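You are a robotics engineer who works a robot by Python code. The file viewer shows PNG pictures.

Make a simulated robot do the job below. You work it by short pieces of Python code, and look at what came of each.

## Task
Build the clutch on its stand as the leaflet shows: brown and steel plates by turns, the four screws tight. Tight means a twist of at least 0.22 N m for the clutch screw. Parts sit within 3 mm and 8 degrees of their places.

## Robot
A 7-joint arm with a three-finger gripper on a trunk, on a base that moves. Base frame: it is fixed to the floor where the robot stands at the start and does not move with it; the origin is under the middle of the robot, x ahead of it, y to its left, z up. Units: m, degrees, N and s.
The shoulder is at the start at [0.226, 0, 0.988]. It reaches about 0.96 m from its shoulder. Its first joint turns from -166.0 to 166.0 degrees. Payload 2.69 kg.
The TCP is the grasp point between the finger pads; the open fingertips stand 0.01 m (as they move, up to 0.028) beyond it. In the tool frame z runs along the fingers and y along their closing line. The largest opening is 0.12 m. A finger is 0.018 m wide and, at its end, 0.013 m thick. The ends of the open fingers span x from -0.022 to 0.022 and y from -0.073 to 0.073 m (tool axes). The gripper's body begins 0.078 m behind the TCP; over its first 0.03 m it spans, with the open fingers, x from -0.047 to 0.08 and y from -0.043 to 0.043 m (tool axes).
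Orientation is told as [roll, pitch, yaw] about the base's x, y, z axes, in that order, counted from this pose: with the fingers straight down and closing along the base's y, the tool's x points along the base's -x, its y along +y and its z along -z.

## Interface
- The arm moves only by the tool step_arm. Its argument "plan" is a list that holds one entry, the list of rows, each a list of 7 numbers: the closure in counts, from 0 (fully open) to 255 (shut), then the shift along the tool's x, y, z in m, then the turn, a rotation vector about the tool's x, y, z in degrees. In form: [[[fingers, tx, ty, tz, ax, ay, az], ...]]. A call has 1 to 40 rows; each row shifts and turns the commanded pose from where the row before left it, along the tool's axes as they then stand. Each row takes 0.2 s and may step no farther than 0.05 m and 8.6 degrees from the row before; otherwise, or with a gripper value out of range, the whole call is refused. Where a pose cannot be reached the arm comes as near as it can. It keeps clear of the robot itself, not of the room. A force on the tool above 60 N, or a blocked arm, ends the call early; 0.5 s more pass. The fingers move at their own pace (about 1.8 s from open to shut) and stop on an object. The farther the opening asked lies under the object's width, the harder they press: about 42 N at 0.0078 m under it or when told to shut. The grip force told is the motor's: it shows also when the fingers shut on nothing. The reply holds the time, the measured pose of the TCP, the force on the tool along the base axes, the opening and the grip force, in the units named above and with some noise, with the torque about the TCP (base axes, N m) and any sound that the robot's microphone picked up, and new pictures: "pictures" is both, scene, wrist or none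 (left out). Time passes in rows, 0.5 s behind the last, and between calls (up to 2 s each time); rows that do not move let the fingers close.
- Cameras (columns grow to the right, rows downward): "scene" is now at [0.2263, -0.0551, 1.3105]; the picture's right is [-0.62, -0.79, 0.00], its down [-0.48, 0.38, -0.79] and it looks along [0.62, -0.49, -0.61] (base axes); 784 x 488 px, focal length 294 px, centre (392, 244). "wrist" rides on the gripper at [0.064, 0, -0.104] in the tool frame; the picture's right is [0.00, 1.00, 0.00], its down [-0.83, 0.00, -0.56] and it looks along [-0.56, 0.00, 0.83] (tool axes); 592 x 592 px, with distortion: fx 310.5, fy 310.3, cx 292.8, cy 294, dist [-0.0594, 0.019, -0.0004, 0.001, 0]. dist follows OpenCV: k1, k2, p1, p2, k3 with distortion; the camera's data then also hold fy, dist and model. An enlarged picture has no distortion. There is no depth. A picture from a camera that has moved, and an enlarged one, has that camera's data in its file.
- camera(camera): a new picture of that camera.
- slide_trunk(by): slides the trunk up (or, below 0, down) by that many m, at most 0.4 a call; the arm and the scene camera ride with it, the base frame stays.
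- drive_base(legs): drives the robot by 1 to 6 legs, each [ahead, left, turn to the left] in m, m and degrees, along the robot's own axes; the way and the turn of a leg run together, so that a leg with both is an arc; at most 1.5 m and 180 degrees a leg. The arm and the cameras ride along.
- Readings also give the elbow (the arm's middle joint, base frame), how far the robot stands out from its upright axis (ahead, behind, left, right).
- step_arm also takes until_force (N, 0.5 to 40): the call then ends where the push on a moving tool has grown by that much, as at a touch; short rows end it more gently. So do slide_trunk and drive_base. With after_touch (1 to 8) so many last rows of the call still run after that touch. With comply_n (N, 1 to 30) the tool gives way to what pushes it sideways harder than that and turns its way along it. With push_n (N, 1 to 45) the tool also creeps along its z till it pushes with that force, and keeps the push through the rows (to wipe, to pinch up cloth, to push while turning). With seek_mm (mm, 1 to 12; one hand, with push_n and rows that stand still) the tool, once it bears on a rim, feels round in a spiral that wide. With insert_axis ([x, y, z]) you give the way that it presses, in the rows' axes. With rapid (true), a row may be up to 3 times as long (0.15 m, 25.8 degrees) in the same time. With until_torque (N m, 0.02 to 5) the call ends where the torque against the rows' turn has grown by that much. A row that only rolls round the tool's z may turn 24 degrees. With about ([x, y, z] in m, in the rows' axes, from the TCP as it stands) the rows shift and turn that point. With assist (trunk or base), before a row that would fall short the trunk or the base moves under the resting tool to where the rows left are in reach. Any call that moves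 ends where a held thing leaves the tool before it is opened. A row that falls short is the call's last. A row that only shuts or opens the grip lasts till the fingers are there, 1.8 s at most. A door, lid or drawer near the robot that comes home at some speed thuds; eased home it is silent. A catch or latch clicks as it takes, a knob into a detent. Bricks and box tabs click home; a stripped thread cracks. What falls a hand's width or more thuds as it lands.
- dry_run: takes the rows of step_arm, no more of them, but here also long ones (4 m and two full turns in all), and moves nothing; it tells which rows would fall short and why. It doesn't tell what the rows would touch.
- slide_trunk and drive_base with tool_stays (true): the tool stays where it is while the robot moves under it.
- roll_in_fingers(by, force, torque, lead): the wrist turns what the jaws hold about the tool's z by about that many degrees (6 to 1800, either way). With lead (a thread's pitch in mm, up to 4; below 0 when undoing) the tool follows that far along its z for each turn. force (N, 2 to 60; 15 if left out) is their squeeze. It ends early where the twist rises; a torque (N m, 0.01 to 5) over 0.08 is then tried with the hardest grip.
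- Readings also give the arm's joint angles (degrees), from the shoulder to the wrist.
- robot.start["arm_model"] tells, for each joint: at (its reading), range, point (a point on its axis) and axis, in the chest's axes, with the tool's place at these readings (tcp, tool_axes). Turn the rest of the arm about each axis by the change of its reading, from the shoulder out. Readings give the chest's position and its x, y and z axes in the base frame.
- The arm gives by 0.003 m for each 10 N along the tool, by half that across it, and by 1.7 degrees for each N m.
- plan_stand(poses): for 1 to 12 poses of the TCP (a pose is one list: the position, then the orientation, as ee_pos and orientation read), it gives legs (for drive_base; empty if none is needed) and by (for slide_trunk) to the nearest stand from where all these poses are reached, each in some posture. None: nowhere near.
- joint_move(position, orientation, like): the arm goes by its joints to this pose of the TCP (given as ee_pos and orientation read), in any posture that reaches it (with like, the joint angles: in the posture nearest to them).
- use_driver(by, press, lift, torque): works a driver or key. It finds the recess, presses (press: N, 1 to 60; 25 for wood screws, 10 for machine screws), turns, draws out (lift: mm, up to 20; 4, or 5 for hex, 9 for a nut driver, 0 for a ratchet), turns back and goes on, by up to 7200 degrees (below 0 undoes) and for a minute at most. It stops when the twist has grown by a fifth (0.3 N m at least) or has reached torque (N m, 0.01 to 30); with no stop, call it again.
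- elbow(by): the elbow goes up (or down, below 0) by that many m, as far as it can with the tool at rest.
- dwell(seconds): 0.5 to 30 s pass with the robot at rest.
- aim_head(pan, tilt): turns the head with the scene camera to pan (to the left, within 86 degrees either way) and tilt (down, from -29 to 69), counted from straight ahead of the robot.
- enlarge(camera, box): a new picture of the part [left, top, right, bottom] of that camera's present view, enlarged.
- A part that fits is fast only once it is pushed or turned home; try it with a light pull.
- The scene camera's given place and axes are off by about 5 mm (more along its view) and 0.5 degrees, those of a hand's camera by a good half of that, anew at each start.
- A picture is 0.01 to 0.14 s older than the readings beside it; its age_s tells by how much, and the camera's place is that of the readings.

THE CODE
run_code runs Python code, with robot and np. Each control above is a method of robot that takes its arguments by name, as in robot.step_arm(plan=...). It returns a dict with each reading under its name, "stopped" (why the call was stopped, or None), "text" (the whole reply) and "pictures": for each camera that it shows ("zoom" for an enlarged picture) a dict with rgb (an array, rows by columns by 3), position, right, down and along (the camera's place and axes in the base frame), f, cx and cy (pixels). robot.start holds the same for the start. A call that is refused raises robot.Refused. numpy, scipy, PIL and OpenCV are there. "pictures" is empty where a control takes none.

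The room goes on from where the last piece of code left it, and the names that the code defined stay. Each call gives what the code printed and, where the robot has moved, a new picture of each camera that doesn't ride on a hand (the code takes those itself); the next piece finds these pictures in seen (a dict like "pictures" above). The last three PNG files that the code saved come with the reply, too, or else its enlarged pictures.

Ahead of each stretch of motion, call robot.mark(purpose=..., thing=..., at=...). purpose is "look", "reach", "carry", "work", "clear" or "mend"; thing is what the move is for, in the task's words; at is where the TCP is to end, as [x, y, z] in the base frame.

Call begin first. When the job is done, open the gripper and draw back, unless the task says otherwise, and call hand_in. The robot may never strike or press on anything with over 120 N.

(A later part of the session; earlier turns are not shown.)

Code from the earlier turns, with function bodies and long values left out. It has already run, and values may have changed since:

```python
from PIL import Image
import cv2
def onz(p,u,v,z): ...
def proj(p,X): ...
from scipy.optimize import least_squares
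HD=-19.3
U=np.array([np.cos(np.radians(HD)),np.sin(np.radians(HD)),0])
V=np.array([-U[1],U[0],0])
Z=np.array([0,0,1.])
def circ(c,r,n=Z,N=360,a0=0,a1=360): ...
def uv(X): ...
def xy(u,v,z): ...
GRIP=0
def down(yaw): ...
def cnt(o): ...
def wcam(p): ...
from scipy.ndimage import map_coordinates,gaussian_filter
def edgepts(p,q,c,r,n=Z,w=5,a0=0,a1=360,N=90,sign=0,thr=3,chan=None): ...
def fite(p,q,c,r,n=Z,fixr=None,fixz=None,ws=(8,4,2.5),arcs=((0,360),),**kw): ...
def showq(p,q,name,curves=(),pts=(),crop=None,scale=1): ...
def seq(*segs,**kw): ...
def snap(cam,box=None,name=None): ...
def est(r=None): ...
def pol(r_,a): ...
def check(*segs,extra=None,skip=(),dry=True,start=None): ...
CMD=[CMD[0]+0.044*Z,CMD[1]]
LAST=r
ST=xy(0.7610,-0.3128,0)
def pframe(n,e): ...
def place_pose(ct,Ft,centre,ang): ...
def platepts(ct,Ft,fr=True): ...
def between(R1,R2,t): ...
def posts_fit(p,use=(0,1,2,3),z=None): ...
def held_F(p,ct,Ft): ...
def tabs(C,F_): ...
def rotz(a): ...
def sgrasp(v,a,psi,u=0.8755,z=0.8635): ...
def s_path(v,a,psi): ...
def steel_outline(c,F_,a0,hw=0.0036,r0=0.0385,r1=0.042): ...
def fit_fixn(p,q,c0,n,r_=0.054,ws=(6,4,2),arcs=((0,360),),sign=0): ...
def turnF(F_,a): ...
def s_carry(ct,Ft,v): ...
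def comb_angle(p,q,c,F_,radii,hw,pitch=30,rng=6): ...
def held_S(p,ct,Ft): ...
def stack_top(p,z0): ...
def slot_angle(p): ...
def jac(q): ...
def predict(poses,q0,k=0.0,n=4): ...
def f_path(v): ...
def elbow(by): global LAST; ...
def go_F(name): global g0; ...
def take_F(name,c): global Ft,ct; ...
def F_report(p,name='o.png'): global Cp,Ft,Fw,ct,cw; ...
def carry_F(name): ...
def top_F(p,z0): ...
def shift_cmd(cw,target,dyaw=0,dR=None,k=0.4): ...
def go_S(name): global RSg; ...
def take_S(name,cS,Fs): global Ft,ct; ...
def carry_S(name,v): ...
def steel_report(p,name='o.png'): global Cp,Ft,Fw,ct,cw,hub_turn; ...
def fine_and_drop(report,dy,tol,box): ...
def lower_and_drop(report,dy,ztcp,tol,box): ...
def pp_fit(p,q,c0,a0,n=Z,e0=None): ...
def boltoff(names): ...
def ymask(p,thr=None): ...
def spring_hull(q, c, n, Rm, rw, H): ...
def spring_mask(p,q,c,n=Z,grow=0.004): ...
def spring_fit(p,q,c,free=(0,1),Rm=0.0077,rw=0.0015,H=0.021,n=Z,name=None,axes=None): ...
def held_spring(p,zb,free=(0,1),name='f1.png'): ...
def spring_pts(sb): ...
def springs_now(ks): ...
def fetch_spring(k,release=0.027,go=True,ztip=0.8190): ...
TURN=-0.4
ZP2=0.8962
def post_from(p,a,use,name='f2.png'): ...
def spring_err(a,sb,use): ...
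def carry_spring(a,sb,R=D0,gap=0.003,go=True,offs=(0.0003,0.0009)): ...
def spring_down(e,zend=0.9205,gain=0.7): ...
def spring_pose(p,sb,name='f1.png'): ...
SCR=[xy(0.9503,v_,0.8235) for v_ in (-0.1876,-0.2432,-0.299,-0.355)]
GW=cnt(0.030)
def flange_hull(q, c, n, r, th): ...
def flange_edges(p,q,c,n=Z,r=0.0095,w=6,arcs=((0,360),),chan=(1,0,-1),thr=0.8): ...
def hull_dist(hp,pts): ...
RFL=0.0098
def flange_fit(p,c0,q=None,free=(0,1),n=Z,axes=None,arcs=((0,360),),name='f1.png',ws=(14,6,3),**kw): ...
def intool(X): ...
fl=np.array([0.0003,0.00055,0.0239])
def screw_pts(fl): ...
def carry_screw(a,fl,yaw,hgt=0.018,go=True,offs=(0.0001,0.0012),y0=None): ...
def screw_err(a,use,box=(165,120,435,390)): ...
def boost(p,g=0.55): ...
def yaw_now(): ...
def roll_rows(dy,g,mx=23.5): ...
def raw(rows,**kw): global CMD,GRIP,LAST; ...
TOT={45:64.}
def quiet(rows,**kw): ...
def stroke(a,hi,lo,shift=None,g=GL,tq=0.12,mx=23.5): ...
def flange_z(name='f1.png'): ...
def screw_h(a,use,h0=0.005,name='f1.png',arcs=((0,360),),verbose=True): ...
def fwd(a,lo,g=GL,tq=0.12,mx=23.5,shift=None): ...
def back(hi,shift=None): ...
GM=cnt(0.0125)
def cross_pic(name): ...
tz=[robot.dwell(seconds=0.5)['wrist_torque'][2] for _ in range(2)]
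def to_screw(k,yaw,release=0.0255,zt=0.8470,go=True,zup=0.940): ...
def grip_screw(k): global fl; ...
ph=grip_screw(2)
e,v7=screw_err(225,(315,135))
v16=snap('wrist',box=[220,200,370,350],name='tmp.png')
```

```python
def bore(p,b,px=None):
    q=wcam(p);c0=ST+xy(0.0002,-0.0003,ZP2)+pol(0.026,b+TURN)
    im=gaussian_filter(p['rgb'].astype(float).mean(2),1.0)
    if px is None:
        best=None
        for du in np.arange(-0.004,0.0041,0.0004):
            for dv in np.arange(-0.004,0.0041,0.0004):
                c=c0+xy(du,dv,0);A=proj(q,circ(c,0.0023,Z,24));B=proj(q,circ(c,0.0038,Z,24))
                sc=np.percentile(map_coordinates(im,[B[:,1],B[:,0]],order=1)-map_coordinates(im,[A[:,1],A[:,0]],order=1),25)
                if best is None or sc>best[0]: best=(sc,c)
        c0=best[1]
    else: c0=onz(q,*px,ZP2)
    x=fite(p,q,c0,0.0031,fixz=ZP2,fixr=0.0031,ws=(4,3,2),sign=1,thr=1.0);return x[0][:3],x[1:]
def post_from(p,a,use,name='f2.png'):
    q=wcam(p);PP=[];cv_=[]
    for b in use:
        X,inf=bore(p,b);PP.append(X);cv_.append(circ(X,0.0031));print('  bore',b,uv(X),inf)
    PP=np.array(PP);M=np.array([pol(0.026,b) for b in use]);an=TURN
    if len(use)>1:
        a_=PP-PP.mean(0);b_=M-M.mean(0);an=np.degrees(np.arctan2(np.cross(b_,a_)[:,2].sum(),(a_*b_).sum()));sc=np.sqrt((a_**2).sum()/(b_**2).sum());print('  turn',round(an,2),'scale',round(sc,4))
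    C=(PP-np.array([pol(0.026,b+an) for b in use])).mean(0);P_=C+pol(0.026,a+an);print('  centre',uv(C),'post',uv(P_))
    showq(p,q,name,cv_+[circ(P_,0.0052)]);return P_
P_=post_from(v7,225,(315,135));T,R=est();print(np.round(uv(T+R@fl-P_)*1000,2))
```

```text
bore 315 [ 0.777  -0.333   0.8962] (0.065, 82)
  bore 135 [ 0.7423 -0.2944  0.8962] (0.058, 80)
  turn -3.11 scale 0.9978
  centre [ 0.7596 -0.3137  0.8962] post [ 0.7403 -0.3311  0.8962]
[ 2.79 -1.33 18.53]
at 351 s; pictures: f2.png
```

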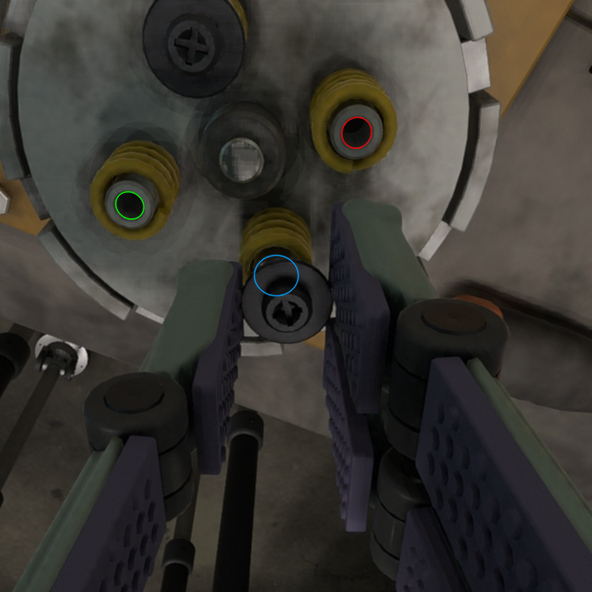

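```python
TURN=-3.0
seq(([(CMD[0]+xy(-0.0026,0.0009,-0.0015),CMD[1]),(CMD[0]+xy(-0.0026,0.0009,-0.0045),CMD[1])],None,0.0025))
e,v7=screw_err(225,(315,135))
```

```text
t 352.3 uvz [ 0.7391 -0.3315  0.9324] ori [-0.2, -0.3, -175.3] F [0.5, -0.7, 0.0] T [0.01, -0.04, -0.01] open 0.0194 gf 24.8 q [-70.4, 108.7, 69.9, 136.5, 62.6, 89.6, -91.0] stopped None
  > joints allow a turn about the tool's z of: [270.0, -40.0]
  fk [ 0.7387 -0.3311  0.9332] fk-cmd mm [-0.6  0.4  0.2] read-cmd [-0.3 -0.  -0.6] deg [0.07 0.22 0.  ] chest [0.2106, -0.4218, 1.0272]
  bore 315 [ 0.7773 -0.3332  0.8962] (0.073, 78)
  bore 135 [ 0.7427 -0.2945  0.8962] (0.054, 84)
  turn -3.2 scale 0.9987
  centre [ 0.76   -0.3139  0.8962] post [ 0.7406 -0.3312  0.8962]
flange - post mm (u,v,z) [-1.46 -0.2  13.58] off [-0.6  0.4  0.1]
at 352 s; pictures: scene, tmp.png, f2.png
```

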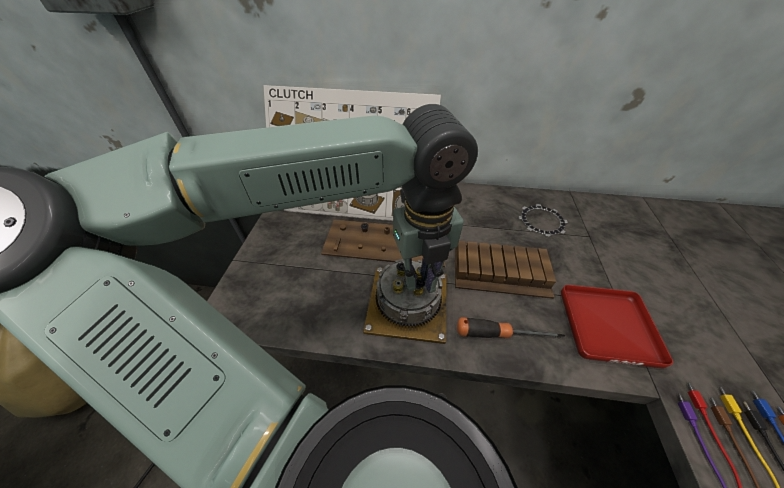

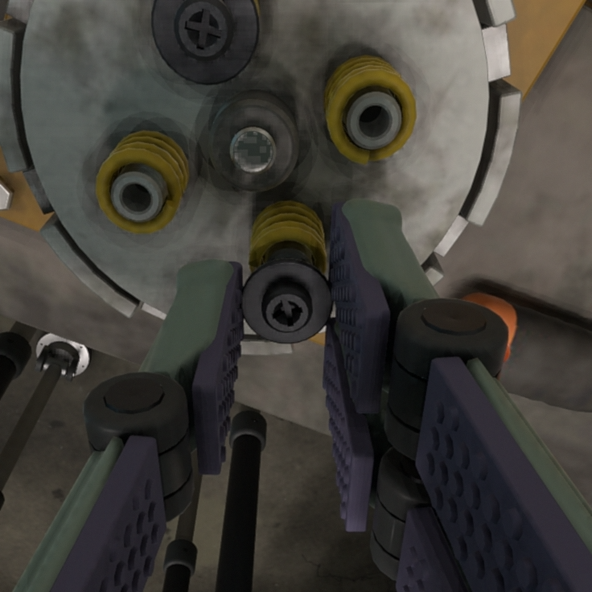

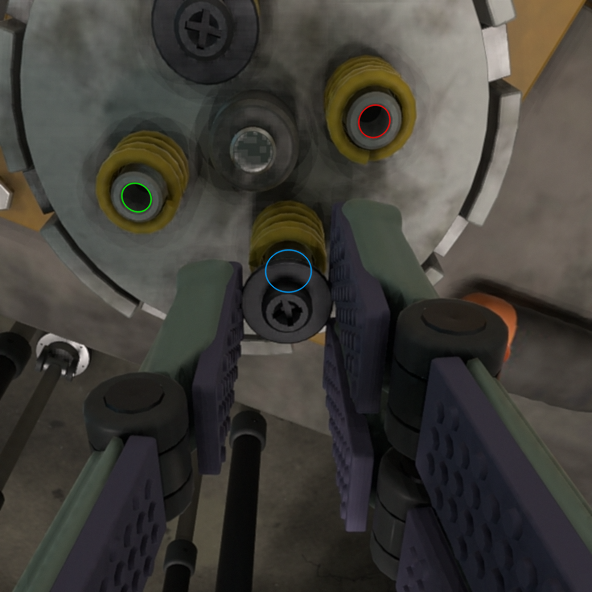

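```python
c=CMD[0]+xy(0.0006,0.0001,0)
seq(([(c-0.001*Z,CMD[1])],None,0.002),([(c-0.011*Z,CMD[1])],None,0.0025),until_force=3)
e,v7=screw_err(225,(315,135))
v16=snap('wrist',box=[220,200,370,350],name='tmp.png')
Image.fromarray(cv2.resize(np.concatenate([boost(ph)[100:340,170:430],boost(v16)[100:340,170:430]],1),None,fx=2,fy=2,interpolation=cv2.INTER_CUBIC)).save('cmp.png')
```

```text
t 353.2 uvz [ 0.7392 -0.3317  0.9324] ori [-0.1, -0.2, -175.3] F [-0.6, 0.5, 1.3] T [0.01, 0.08, 0.01] open 0.0194 gf 25.6 q [-70.4, 108.7, 69.9, 136.5, 62.6, 89.6, -91.0] stopped stopped in row 2: the force on the tool changed by as much as was asked; the commanded pose now lies on the row's line, as far along as the tool got
  > joints allow a turn about the tool's z of: [270.0, -40.0]
  > stopped in row 2: the force on the tool changed by as much as was asked; the commanded pose now lies on the row's line, as far along as the tool got
  fk [ 0.7387 -0.3311  0.9332] fk-cmd mm [-0.6  0.4  0.2] read-cmd [-0.2 -0.2 -0.6] deg [0.07 0.22 0.  ] chest [0.2106, -0.4219, 1.0272]
  bore 315 [ 0.7774 -0.333   0.8962] (0.059, 80)
  bore 135 [ 0.7428 -0.2944  0.8962] (0.061, 80)
  turn -3.18 scale 0.9964
  centre [ 0.7601 -0.3137  0.8962] post [ 0.7407 -0.3311  0.8962]
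flange - post mm (u,v,z) [-1.5  -0.36 13.58] off [-0.6  0.3  0.1]
at 353 s; pictures: scene, f2.png, tmp.png, cmp.png
```

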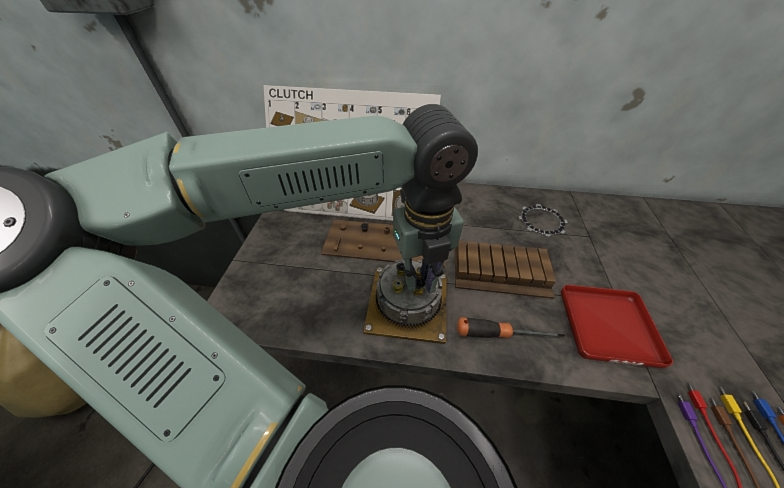

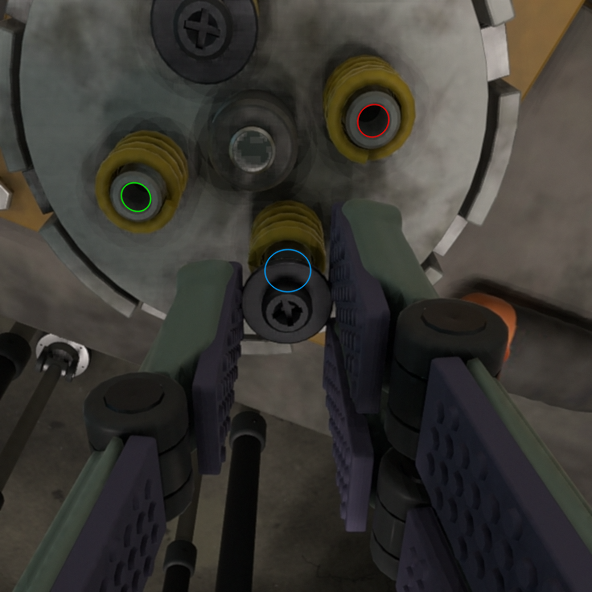

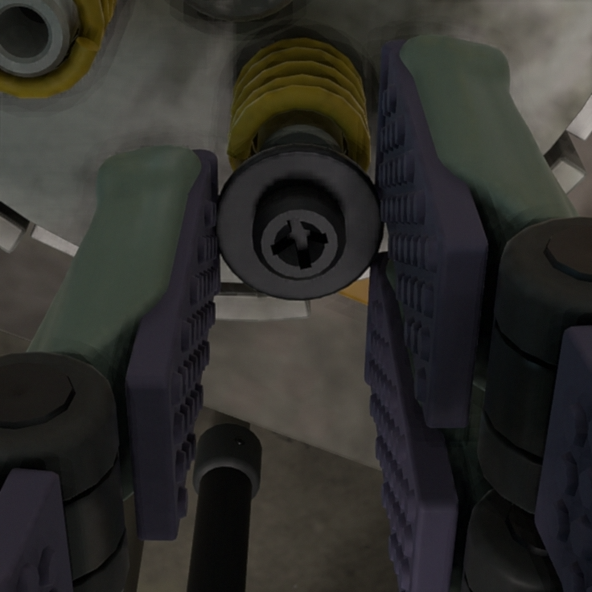

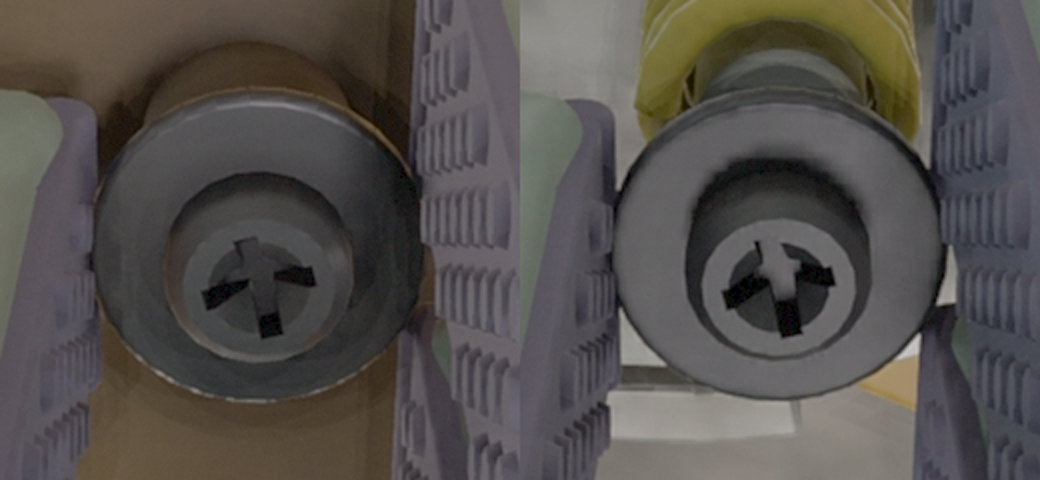

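```python
c=CMD[0]+xy(0.0011,0.0003,0)
seq(([(c+0.0004*Z,CMD[1])],None,0.002),('still',None,1),([(c-0.0095*Z,CMD[1])],None,0.0025),until_force=3)
e,v7=screw_err(225,(315,135))
```

```text
t 355.4 uvz [ 0.7418 -0.3316  0.9251] ori [-0.1, 0.0, -175.3] F [-0.7, 0.2, 0.3] T [0.03, 0.0, 0.02] open 0.0194 gf 24.8 q [-70.1, 108.5, 71.1, 136.7, 63.8, 89.0, -91.1] stopped stopped in row 8: the force on the tool changed by as much as was asked; the commanded pose now lies on the row's line, as far along as the tool got
  > joints allow a turn about the tool's z of: [270.0, -50.0]
  > stopped in row 8: the force on the tool changed by as much as was asked; the commanded pose now lies on the row's line, as far along as the tool got
  fk [ 0.7411 -0.3309  0.9266] fk-cmd mm [0.7 0.3 0. ] read-cmd [ 1.3 -0.4 -1.5] deg [ 0.16  0.02 -0.01] chest [0.2106, -0.4219, 1.0272]
  bore 315 [ 0.7781 -0.333   0.8962] (0.061, 82)
  bore 135 [ 0.743  -0.2947  0.8962] (0.037, 84)
  turn -2.44 scale 0.9983
  centre [ 0.7605 -0.3138  0.8962] post [ 0.7414 -0.3314  0.8962]
flange - post mm (u,v,z) [0.34 0.21 6.86] off [ 0.7  0.2 -0.2]
at 355 s; pictures: scene, tmp.png, f2.png
```

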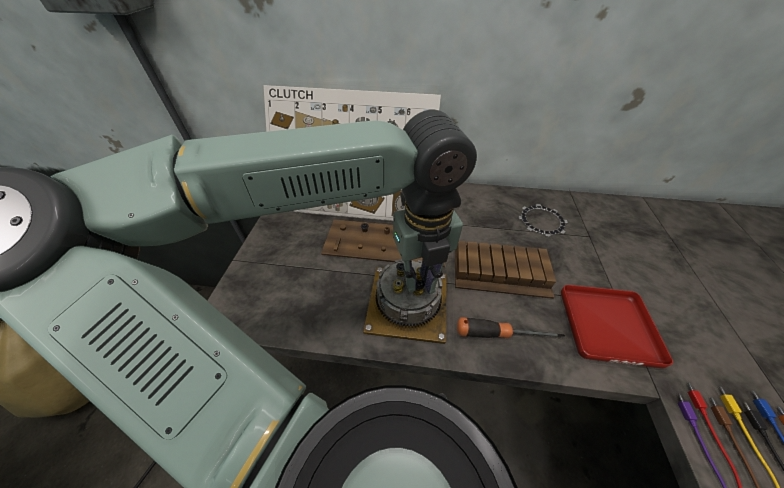

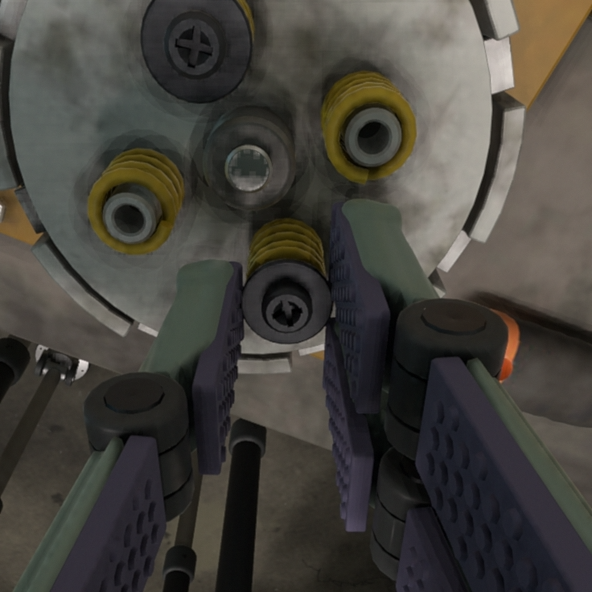

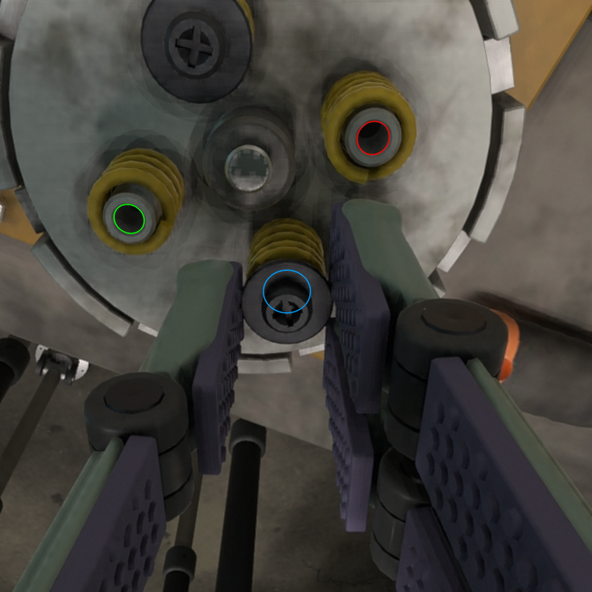

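```python
GO=cnt(0.0242)
def cross_ang(p=None):
    """angle of the cross recess in the base frame, mod 90 (deg from U)"""
    p=p or snap('wrist',box=[258,220,334,296],name='tmp.png');return p
robot.mark(purpose='work',thing='screw',at=CMD[0].tolist())
TOT[225]=0;z0=CMD[0][2]
r=fwd(225,64,g=GM,shift=-0.0008*Z)
def run_in(a,hi,lo,z0,n,lat=None):
    r=None
    for i in range(n):
        zd=z0-0.0008-max(0,(TOT[a]+70)*0.0045/1440-0.0012);dz=zd-CMD[0][2]
        sh=dz*Z if dz<-0.0007 else None
        if i==0 and lat is not None: sh=lat+min(dz,0)*Z
        back(hi,shift=sh);r=fwd(a,lo)
        if r['stopped']: break
    print('total',round(TOT[a]));return r
r=run_in(225,204,64,z0,2)
back(204);screw_h(225,(315,135),h0=0.005)
```

```text
t 357.6 yaw 64 F [3.0, -1.4, 0.8] Tz 0.02 open 0.0194 gf 24.9 off [1.  0.3 0.3] z 0.9258 q2 99.1 q7 44.9 [] []
t 359.9 yaw 204 F [0.7, -0.2, 0.6] Tz -0.03 open 0.0241 gf 0.1 off [0.4 0.5 0.8] z 0.9264 q2 109.9 q7 -90.6 [] []
t 362.0 yaw 64 F [-0.3, -0.4, 3.7] Tz 0.03 open 0.0188 gf 11.6 off [ 1.5  0.7 -0. ] z 0.9256 q2 100.5 q7 45.9 [] []
t 364.1 yaw 204 F [-0.4, -0.2, 0.4] Tz -0.01 open 0.0245 gf 0.0 off [1.5 0.6 0.5] z 0.926 q2 108.4 q7 -91.5 [] []
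t 366.4 yaw 64 F [1.0, -0.9, -0.4] Tz 0.04 open 0.0192 gf 10.9 off [ 1.1  0.4 -0.2] z 0.9254 q2 98.7 q7 44.8 [] []
total 420
t 368.4 yaw 204 F [-0.3, 0.6, 0.6] Tz 0.03 open 0.0244 gf 0.1 off [ 0.6  0.7 -1.2] z 0.9247 q2 109.6 q7 -90.8 [] []
h mm 4.65 side -0.09 res 0.18 flange in tool [-0.43  0.67 23.81] post [ 0.741  -0.3314  0.8962]
at 368 s; pictures: scene, f2.png, tmp.png, f1.png
```

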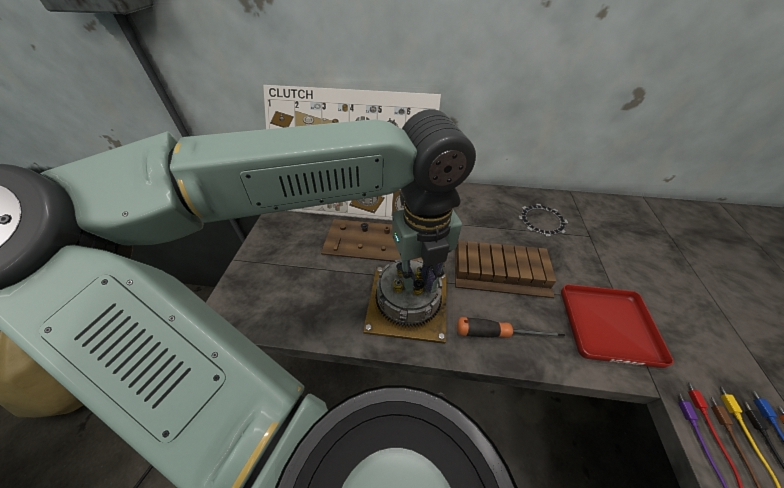

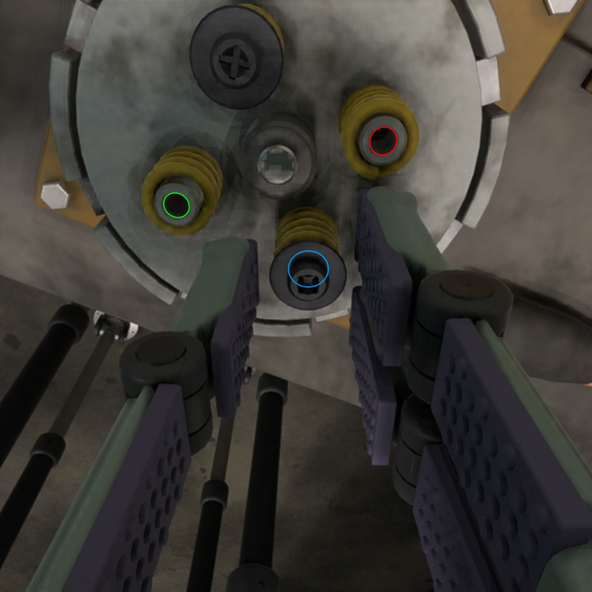

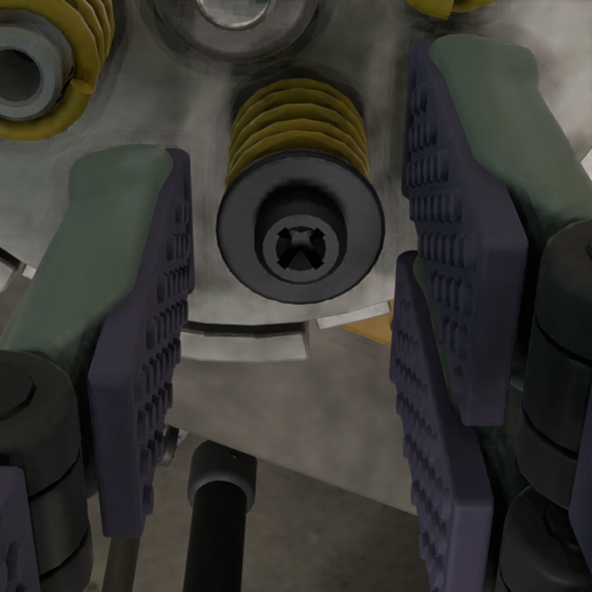

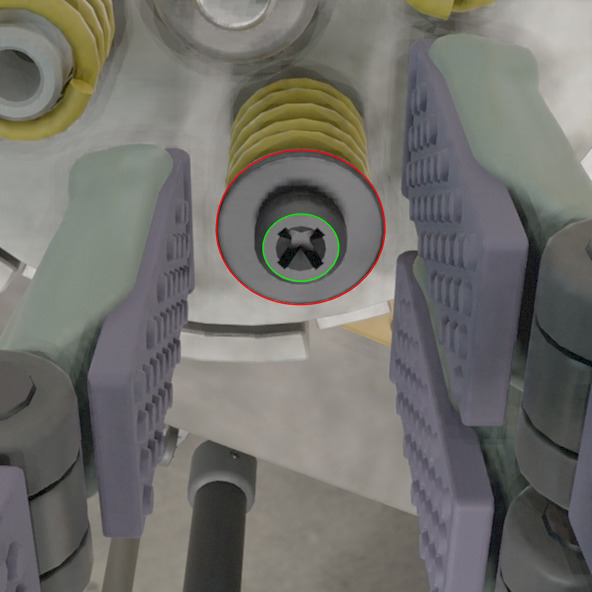

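```python
z0-=0.0012
r=fwd(225,64,shift=-0.0008*Z)
if not r['stopped']: r=run_in(225,204,64,z0,8)
try: screw_h(225,(315,135) if yaw_now()>120 else (135,),h0=0.001)
except Exception as ex: print(ex)
```

```text
t 370.9 yaw 64 F [3.1, 0.0, -0.7] Tz -0.01 open 0.0195 gf 11.5 off [ 0.8 -0.1 -0.4] z 0.9245 q2 99.6 q7 45.1 [] []
t 373.2 yaw 204 F [-0.1, -0.5, -0.7] Tz 0.04 open 0.0236 gf 0.3 off [ 0.4 -0.3 -0. ] z 0.9238 q2 106.9 q7 -92.1 [] []
t 375.2 yaw 64 F [2.1, -0.6, 0.2] Tz 0.01 open 0.0191 gf 11.8 off [ 0.8  0.8 -1.7] z 0.9222 q2 97.9 q7 44.6 [] []
t 377.3 yaw 204 F [0.3, 0.3, -0.5] Tz -0.01 open 0.0245 gf 0.0 off [ 1.4  0.4 -0.5] z 0.9233 q2 108.6 q7 -91.4 [] []
t 379.6 yaw 64 F [2.2, -0.9, -0.4] Tz -0.03 open 0.0187 gf 11.6 off [1.1 0.7 0.5] z 0.9241 q2 99.8 q7 45.5 [] []
t 381.8 yaw 204 F [0.1, 0.3, 0.7] Tz 0.03 open 0.0239 gf 0.0 off [ 1.3  0.8 -0.5] z 0.9224 q2 106.9 q7 -92.1 [] []
t 384.9 yaw 64 F [1.0, -1.6, -3.0] Tz -0.01 open 0.0189 gf 11.4 off [1.5 0.7 0.2] z 0.923 q2 97.9 q7 44.5 [] []
t 387.7 yaw 204 F [0.1, 0.7, 0.4] Tz 0.0 open 0.0243 gf 0.1 off [ 1.7  0.7 -0.2] z 0.9227 q2 108.3 q7 -91.3 [] []
t 389.8 yaw 64 F [-0.8, -0.2, -0.5] Tz 0.03 open 0.0191 gf 10.7 off [ 1.6  0.3 -0.5] z 0.9222 q2 99.5 q7 45.3 [] []
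t 392.1 yaw 204 F [-0.4, -0.3, 1.0] Tz -0.03 open 0.0239 gf 0.1 off [ 3.3 -0.7 -1.6] z 0.9205 q2 110.6 q7 -90.7 [] []
t 394.4 yaw 64 F [3.3, 0.0, -0.6] Tz 0.03 open 0.0192 gf 12.2 off [ 1.1  0.9 -2. ] z 0.92 q2 97.1 q7 44.2 [] []
t 396.5 yaw 204 F [0.0, 0.1, -0.2] Tz 0.01 open 0.0245 gf 0.0 off [0.2 0.8 0.9] z 0.9228 q2 107.9 q7 -91.6 [] []
t 398.6 yaw 64 F [1.3, -0.4, -0.4] Tz 0.02 open 0.0191 gf 11.9 off [1.3 0.4 0.5] z 0.9223 q2 99.2 q7 45.2 [] []
t 400.7 yaw 204 F [-0.7, 0.6, 0.6] Tz 0.0 open 0.0245 gf 0.1 off [0.3 0.8 0.8] z 0.9217 q2 109.7 q7 -90.8 [] []
t 402.6 yaw 151 F [1.1, -2.3, 0.1] Tz -0.14 open 0.0192 gf 12.2 off [ 2.  -0.9 -0.4] z 0.9209 q2 100.5 q7 -41.0 [] ['stopped in row 5: the torque grew by the amount asked; the commanded pose is now the measured one']
total 1453
h mm -0.33 side 0.59 res 1.29 flange in tool [-2.7  -1.28 25.  ] post [ 0.7411 -0.3292  0.8962]
at 403 s; pictures: scene, f2.png, tmp.png, f1.png
```

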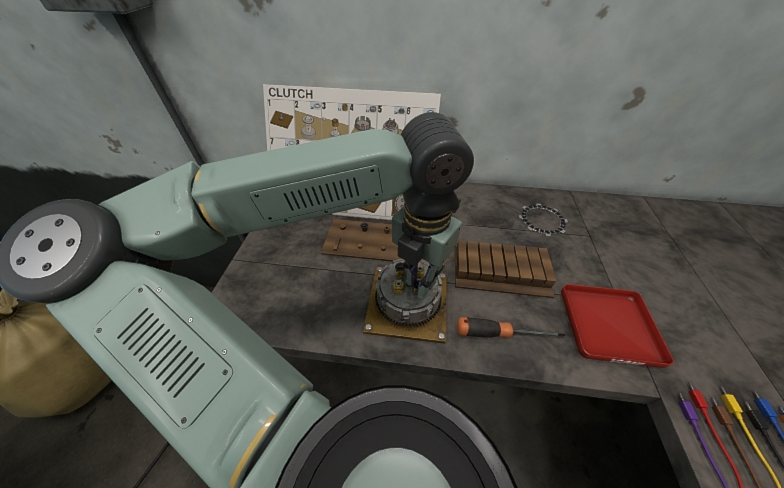

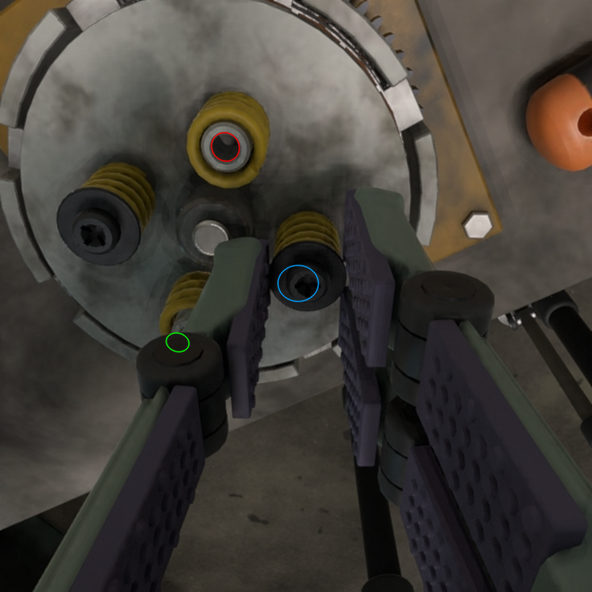

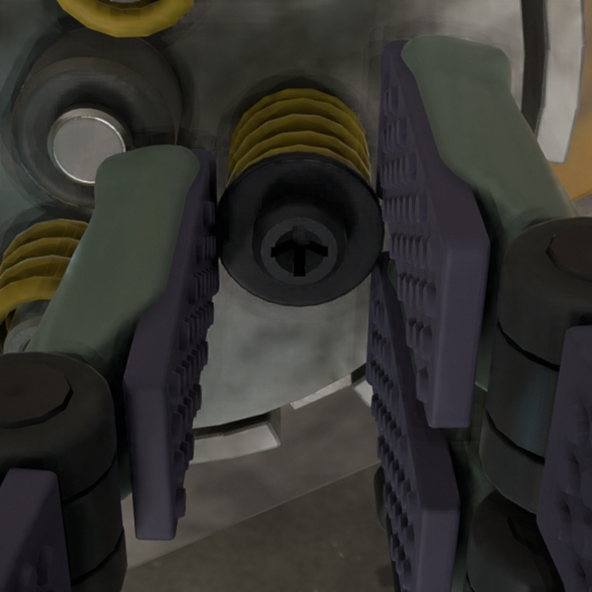

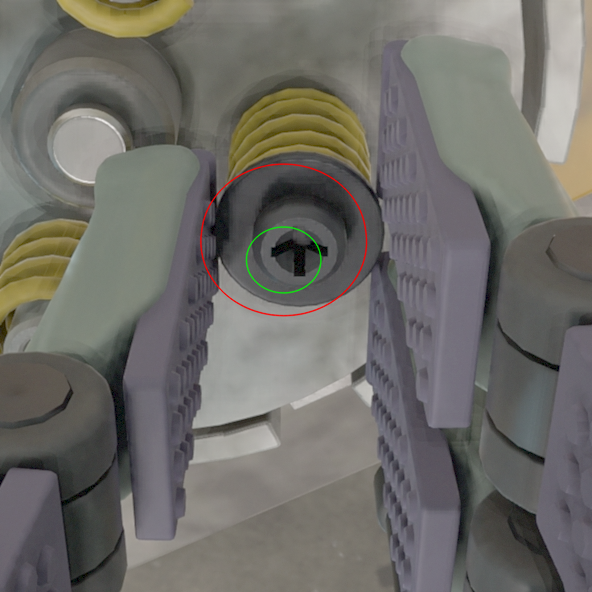

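```python
def tighten(a,first=14,target=0.33,lo=None):
    ca=cross_pic('c0.png');y0=yaw_now();step=first;tq=None
    for it in range(5):
        if lo is not None: step=min(step,yaw_now()-lo)
        if step<0.8: break
        n=int(np.ceil(step/2.5));rows=([[255,0,0,0,0,0,0]] if GRIP!=255 else [])+[[255,0,0,0,0,0,step/n]]*n
        r=quiet(rows);tq=r['wrist_torque'][2]
        if tq>target-0.06:
            t2=robot.dwell(seconds=0.5)['wrist_torque'][2];tq=(tq+t2)/2;print('  twist',round(tq,3))
            if tq>=target-0.03: break
        step=min(14,(target-tq)/0.012)
    cb=cross_pic('c1.png');print('turned',round(y0-yaw_now(),1));Image.fromarray(np.concatenate([ca,cb],1)).save('cmp.png');return tq
tq=tighten(225,first=16,lo=64)
```

```text
t 404.7 yaw 135 F [-0.3, -2.9, 0.8] Tz 0.14 open 0.0186 gf 36.9 off [ 1.6  0.4 -0.8] z 0.9206 q2 98.0 q7 -26.3 [] []
t 406.2 yaw 121 F [-1.1, -0.3, 0.1] Tz 0.34 open 0.0189 gf 36.8 off [ 1.4  1.2 -0.8] z 0.9206 q2 99.0 q7 -12.1 [] []
  twist 0.315
turned 30.0
at 407 s; pictures: scene, tmp.png, c1.png, cmp.png
```

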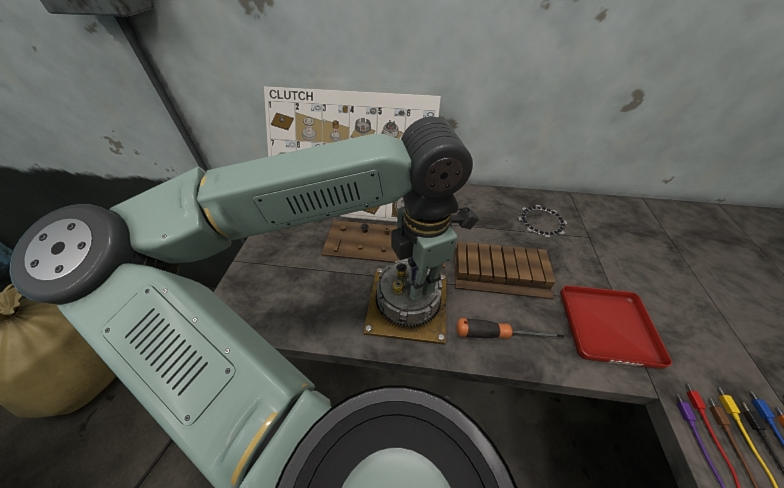

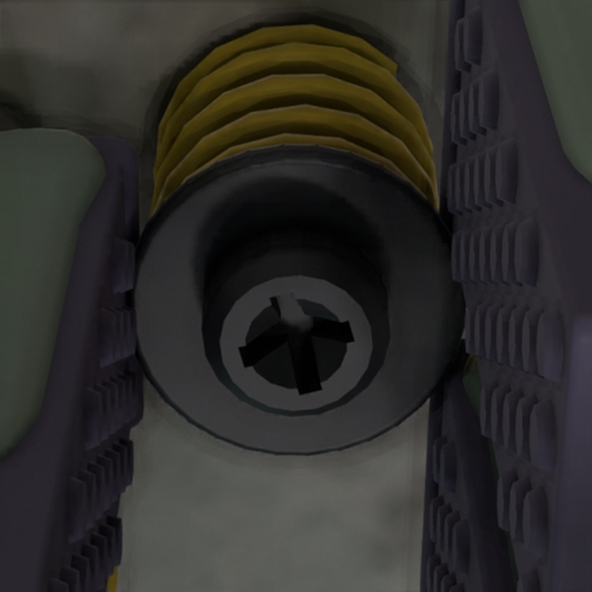

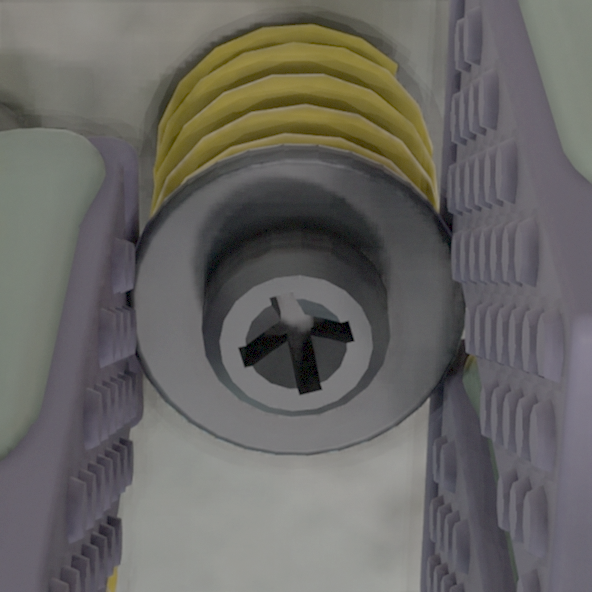

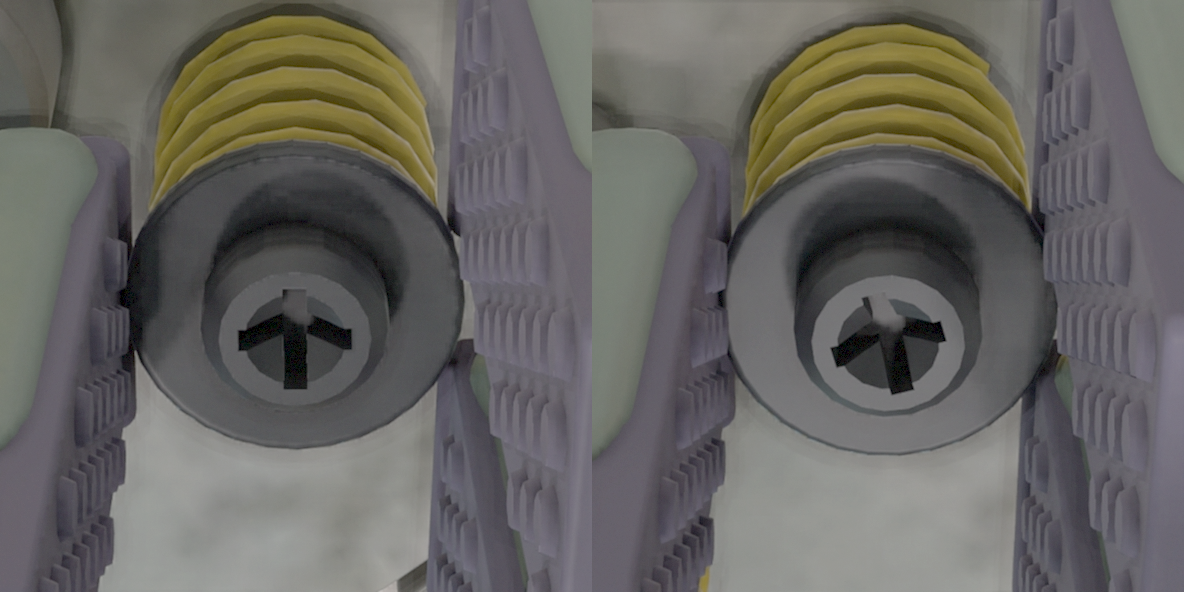

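```python
Xs=to_screw(0,115,release=0.0245)
```

```text
19 rows; clearance mm [(20.0, 'table', 18), (21.9, 'basket', 0), (30.5, 'leaflet', 18), (76.1, 'driver', 0)] every row is in reach
t 407.3 uvz [ 0.7427 -0.3303  0.9219] ori [0.0, 0.1, 101.4] F [0.0, 0.6, -0.1] T [0.03, 0.02, 0.0] open 0.0245 gf 0.3 q [-66.9, 98.9, 69.3, 137.2, 68.6, 97.1, -11.8] stopped None
  > mean force: [0.09, 0.03, -0.01]
  > joints allow a turn about the tool's z of: [190.0, -100.0]
  fk [ 0.7417 -0.3304  0.9202] fk-cmd mm [ 1.2  0.8 -1. ] read-cmd [2.2 0.9 0.7] deg [-0.01  0.04  0.23] chest [0.2114, -0.4215, 1.0304]
t 411.2 uvz [ 0.9504 -0.1864  0.8472] ori [0.1, 0.2, 95.9] F [0.5, -0.5, 0.3] T [-0.06, -0.02, -0.01] open 0.0306 gf 0.0 q [-61.2, 96.6, 87.7, 96.2, 83.0, 91.5, 32.0] stopped None
  > joints allow a turn about the tool's z of: [140.0, -210.0]
  fk [ 0.949  -0.1876  0.8468] fk-cmd mm [-1.   0.5  0.1] read-cmd [0.4 1.8 0.5] deg [-0.16  0.1   0.1 ] chest [0.2096, -0.4221, 1.0254]
[ 0.9495 -0.1881  0.8231] (107, 0.43) in tool [ 0.67 -0.01 23.79]
[ 0.9496 -0.1883  0.8235] (108, 0.48) in tool [ 0.88 -0.02 23.4 ]
at 411 s; pictures: scene, tmp.png, f1.png
```

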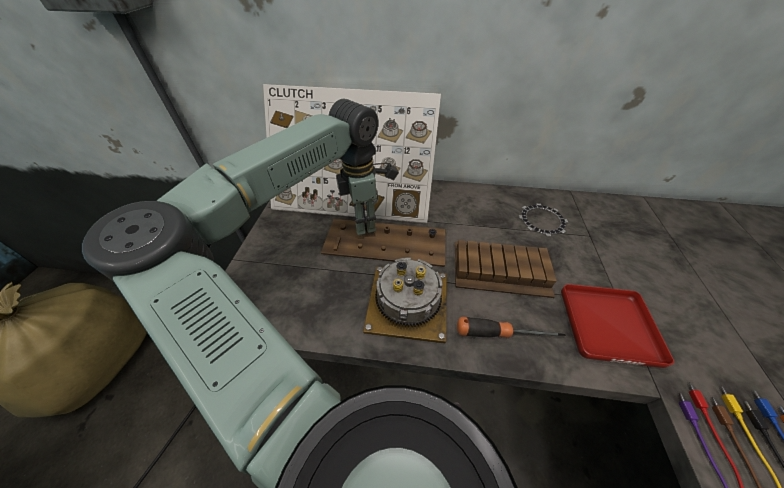

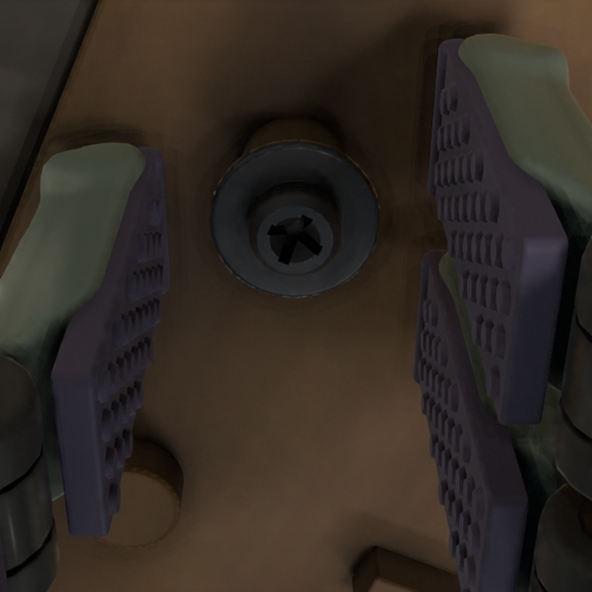

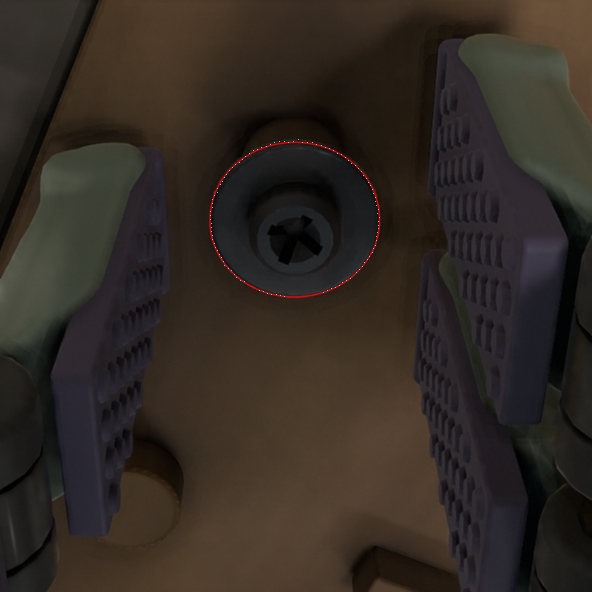

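```python
def seated(p,b,z=None):
    q=wcam(p);z=z or ZP2+0.0012;c0=ST+xy(-0.0003,-0.0006,z)+pol(0.026,b+TURN)
    zz=dict(p);zz['rgb']=(255*(p['rgb']/255.)**0.5);x=np.zeros(2);axes=np.array([U,V])
    for w_ in (10,5,3):
        pts=edgepts(zz,q,c0+x@axes-0.0005*Z,RFL+0.0001,Z,w_,0,360,N=120,sign=1,thr=1.5,chan=(.5,.5,0))
        s=least_squares(lambda y:hull_dist(flange_hull(q,c0+y@axes,Z,RFL,0.001),pts),x,x_scale=.001,loss='cauchy',f_scale=.3);x=s.x
    c=c0+x@axes;return c,(round(float(np.median(np.abs(s.fun))),2),len(pts))
DONE={45,225}
def post_from(p,a,use,name='f2.png'):
    q=wcam(p);PP=[];cv_=[]
    for b in use:
        X,inf=(seated(p,b) if b in DONE else bore(p,b));cv_.append(circ(X,RFL if b in DONE else 0.0031));X=X.copy();X[2]=ZP2;PP.append(X);print('  post',b,uv(X),inf)
    PP=np.array(PP);M=np.array([pol(0.026,b) for b in use]);an=TURN
    if len(use)>1:
        a_=PP-PP.mean(0);b_=M-M.mean(0);an=np.degrees(np.arctan2(np.cross(b_,a_)[:,2].sum(),(a_*b_).sum()));sc=np.sqrt((a_**2).sum()/(b_**2).sum());print('  turn',round(an,2),'scale',round(sc,4))
    E=PP-np.array([pol(0.026,b+an) for b in use]);C=E.mean(0);P_=C+pol(0.026,a+an);print('  centre',uv(C),'post',uv(P_),'res',np.round(np.linalg.norm(E-C,axis=1)*1000,2))
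    showq(p,q,name,cv_+[circ(P_,0.0052)]);return P_
ph=grip_screw(0)
if LAST['opening']>0.018 and LAST['gripper_force']>15:
    tg=carry_screw(135,fl,115,hgt=0.018,offs=(0.0009,0.0011),y0=yaw_now())
    e,v7=screw_err(135,(315,45,225),box=(140,90,440,390))
    v16=snap('wrist',box=[220,200,370,350],name='tmp.png')
    Image.fromarray(cv2.resize(np.concatenate([boost(ph)[100:340,170:430],boost(v16)[100:340,170:430]],1),None,fx=2,fy=2,interpolation=cv2.INTER_CUBIC)).save('cmp.png')
```

```text
t 412.6 uvz [ 0.9504 -0.1864  0.8472] ori [0.1, 0.2, 95.7] F [1.0, 0.6, 0.1] T [0.0, 0.02, -0.02] open 0.0195 gf 32.1 q [-61.2, 96.6, 87.7, 96.2, 83.0, 91.5, 32.0] stopped None
  > mean force: [0.15, 0.05, -0.2]
  > joints allow a turn about the tool's z of: [140.0, -210.0]
  fk [ 0.949  -0.1876  0.8468] fk-cmd mm [-1.   0.5  0.1] read-cmd [0.4 1.8 0.5] deg [-0.16  0.1   0.1 ] chest [0.2096, -0.4221, 1.0254]
[ 1.05  0.3  23.19] [ 0.95  0.31 23.4 ]
21 rows; clearance mm [(1.5, 'posts', 20), (26.0, 'basket', 20), (38.0, 'leaflet', 0), (116.1, 'driver', 20)] every row is in reach
t 417.2 uvz [ 0.7445 -0.2952  0.9373] ori [0.2, 0.2, 95.7] F [-0.7, -0.2, 0.6] T [0.0, 0.02, 0.01] open 0.0195 gf 31.4 q [-75.5, 105.5, 68.2, 134.8, 63.5, 93.5, 3.9] stopped None
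  > joints allow a turn about the tool's z of: [170.0, -50.0]
  fk [ 0.7435 -0.2951  0.9381] fk-cmd mm [ 0.7 -1.2  0.6] read-cmd [ 1.7 -1.3 -0.2] deg [-0.3   0.17  0.23] chest [0.2096, -0.4221, 1.0254]
  post 315 [ 0.7772 -0.3336  0.8962] (0.135, 82)
  post 45 [ 0.779  -0.2968  0.8962] (0.24, 120)
  post 225 [ 0.7402 -0.3315  0.8962] (0.48, 113)
  turn -3.12 scale 1.0034
  centre [ 0.7597 -0.3142  0.8962] post [ 0.7423 -0.2948  0.8962] res [0.2  0.07 0.13]
flange - post mm (u,v,z) [ 1.4  -1.36 18.47] off [ 0.9 -1.2  0.5]
at 417 s; pictures: scene, f2.png, tmp.png, cmp.png
```

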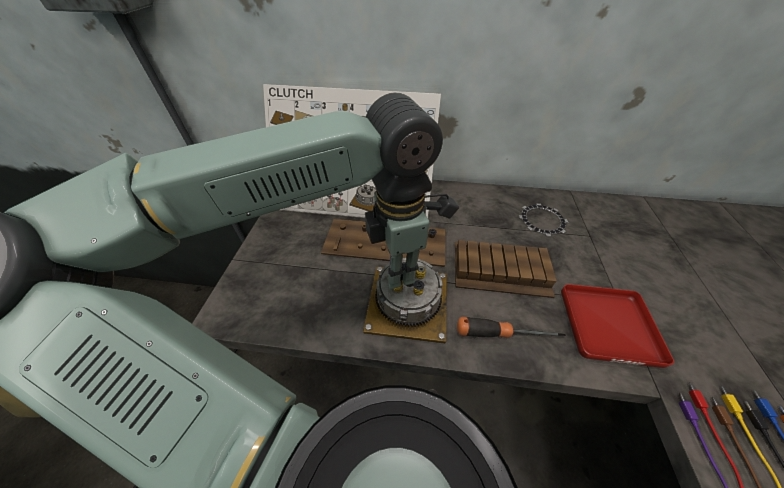

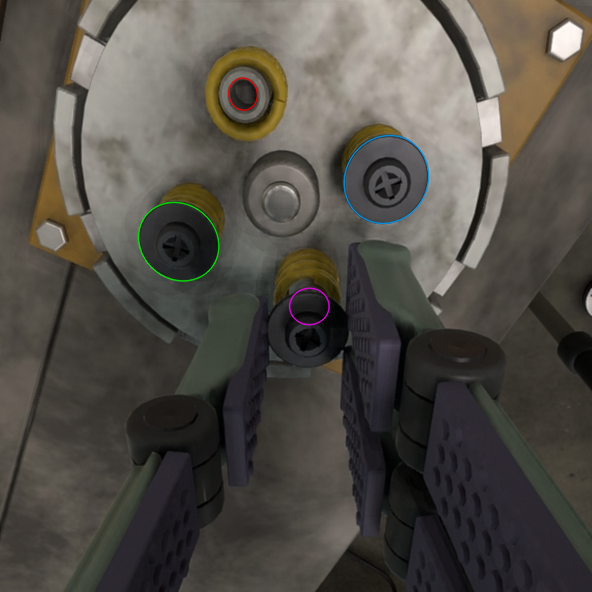

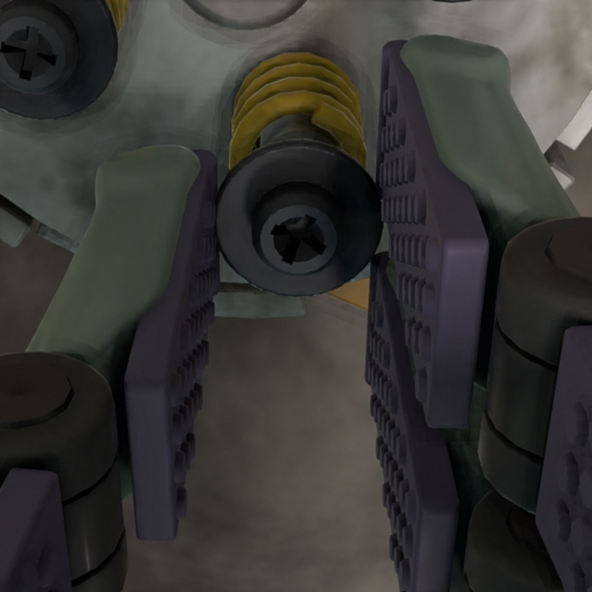

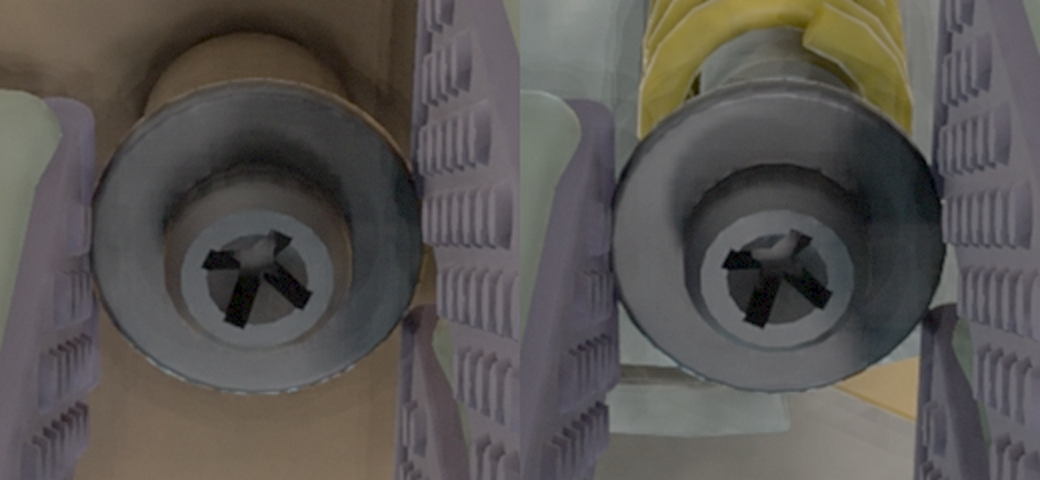

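```python
seq(([(CMD[0]+xy(-0.0007,0.0004,-0.0035),CMD[1])],None,0.002))
e,v7=screw_err(135,(315,45,225),box=(140,90,440,390))
```

```text
t 418.1 uvz [ 0.7437 -0.2932  0.9351] ori [0.1, 0.2, 95.9] F [0.1, 0.7, -0.4] T [0.01, -0.01, 0.03] open 0.0195 gf 32.3 q [-75.8, 105.2, 68.5, 135.3, 63.9, 93.3, 4.0] stopped None
  > joints allow a turn about the tool's z of: [170.0, -50.0]
  fk [ 0.7421 -0.2942  0.9347] fk-cmd mm [-0.  -0.7  0.7] read-cmd [1.6 0.4 1.1] deg [-0.31  0.16  0.09] chest [0.2097, -0.4221, 1.0254]
  post 315 [ 0.7771 -0.3337  0.8962] (0.163, 72)
  post 45 [ 0.7787 -0.297   0.8962] (0.26, 120)
  post 225 [ 0.74   -0.3317  0.8962] (0.5, 114)
  turn -3.0 scale 1.003
  centre [ 0.7595 -0.3143  0.8962] post [ 0.7421 -0.295   0.8962] res [0.22 0.06 0.18]
flange - post mm (u,v,z) [ 0.35 -0.09 15.28] off [ 0.2 -0.5  0.8]
at 418 s; pictures: scene, tmp.png, f2.png
```

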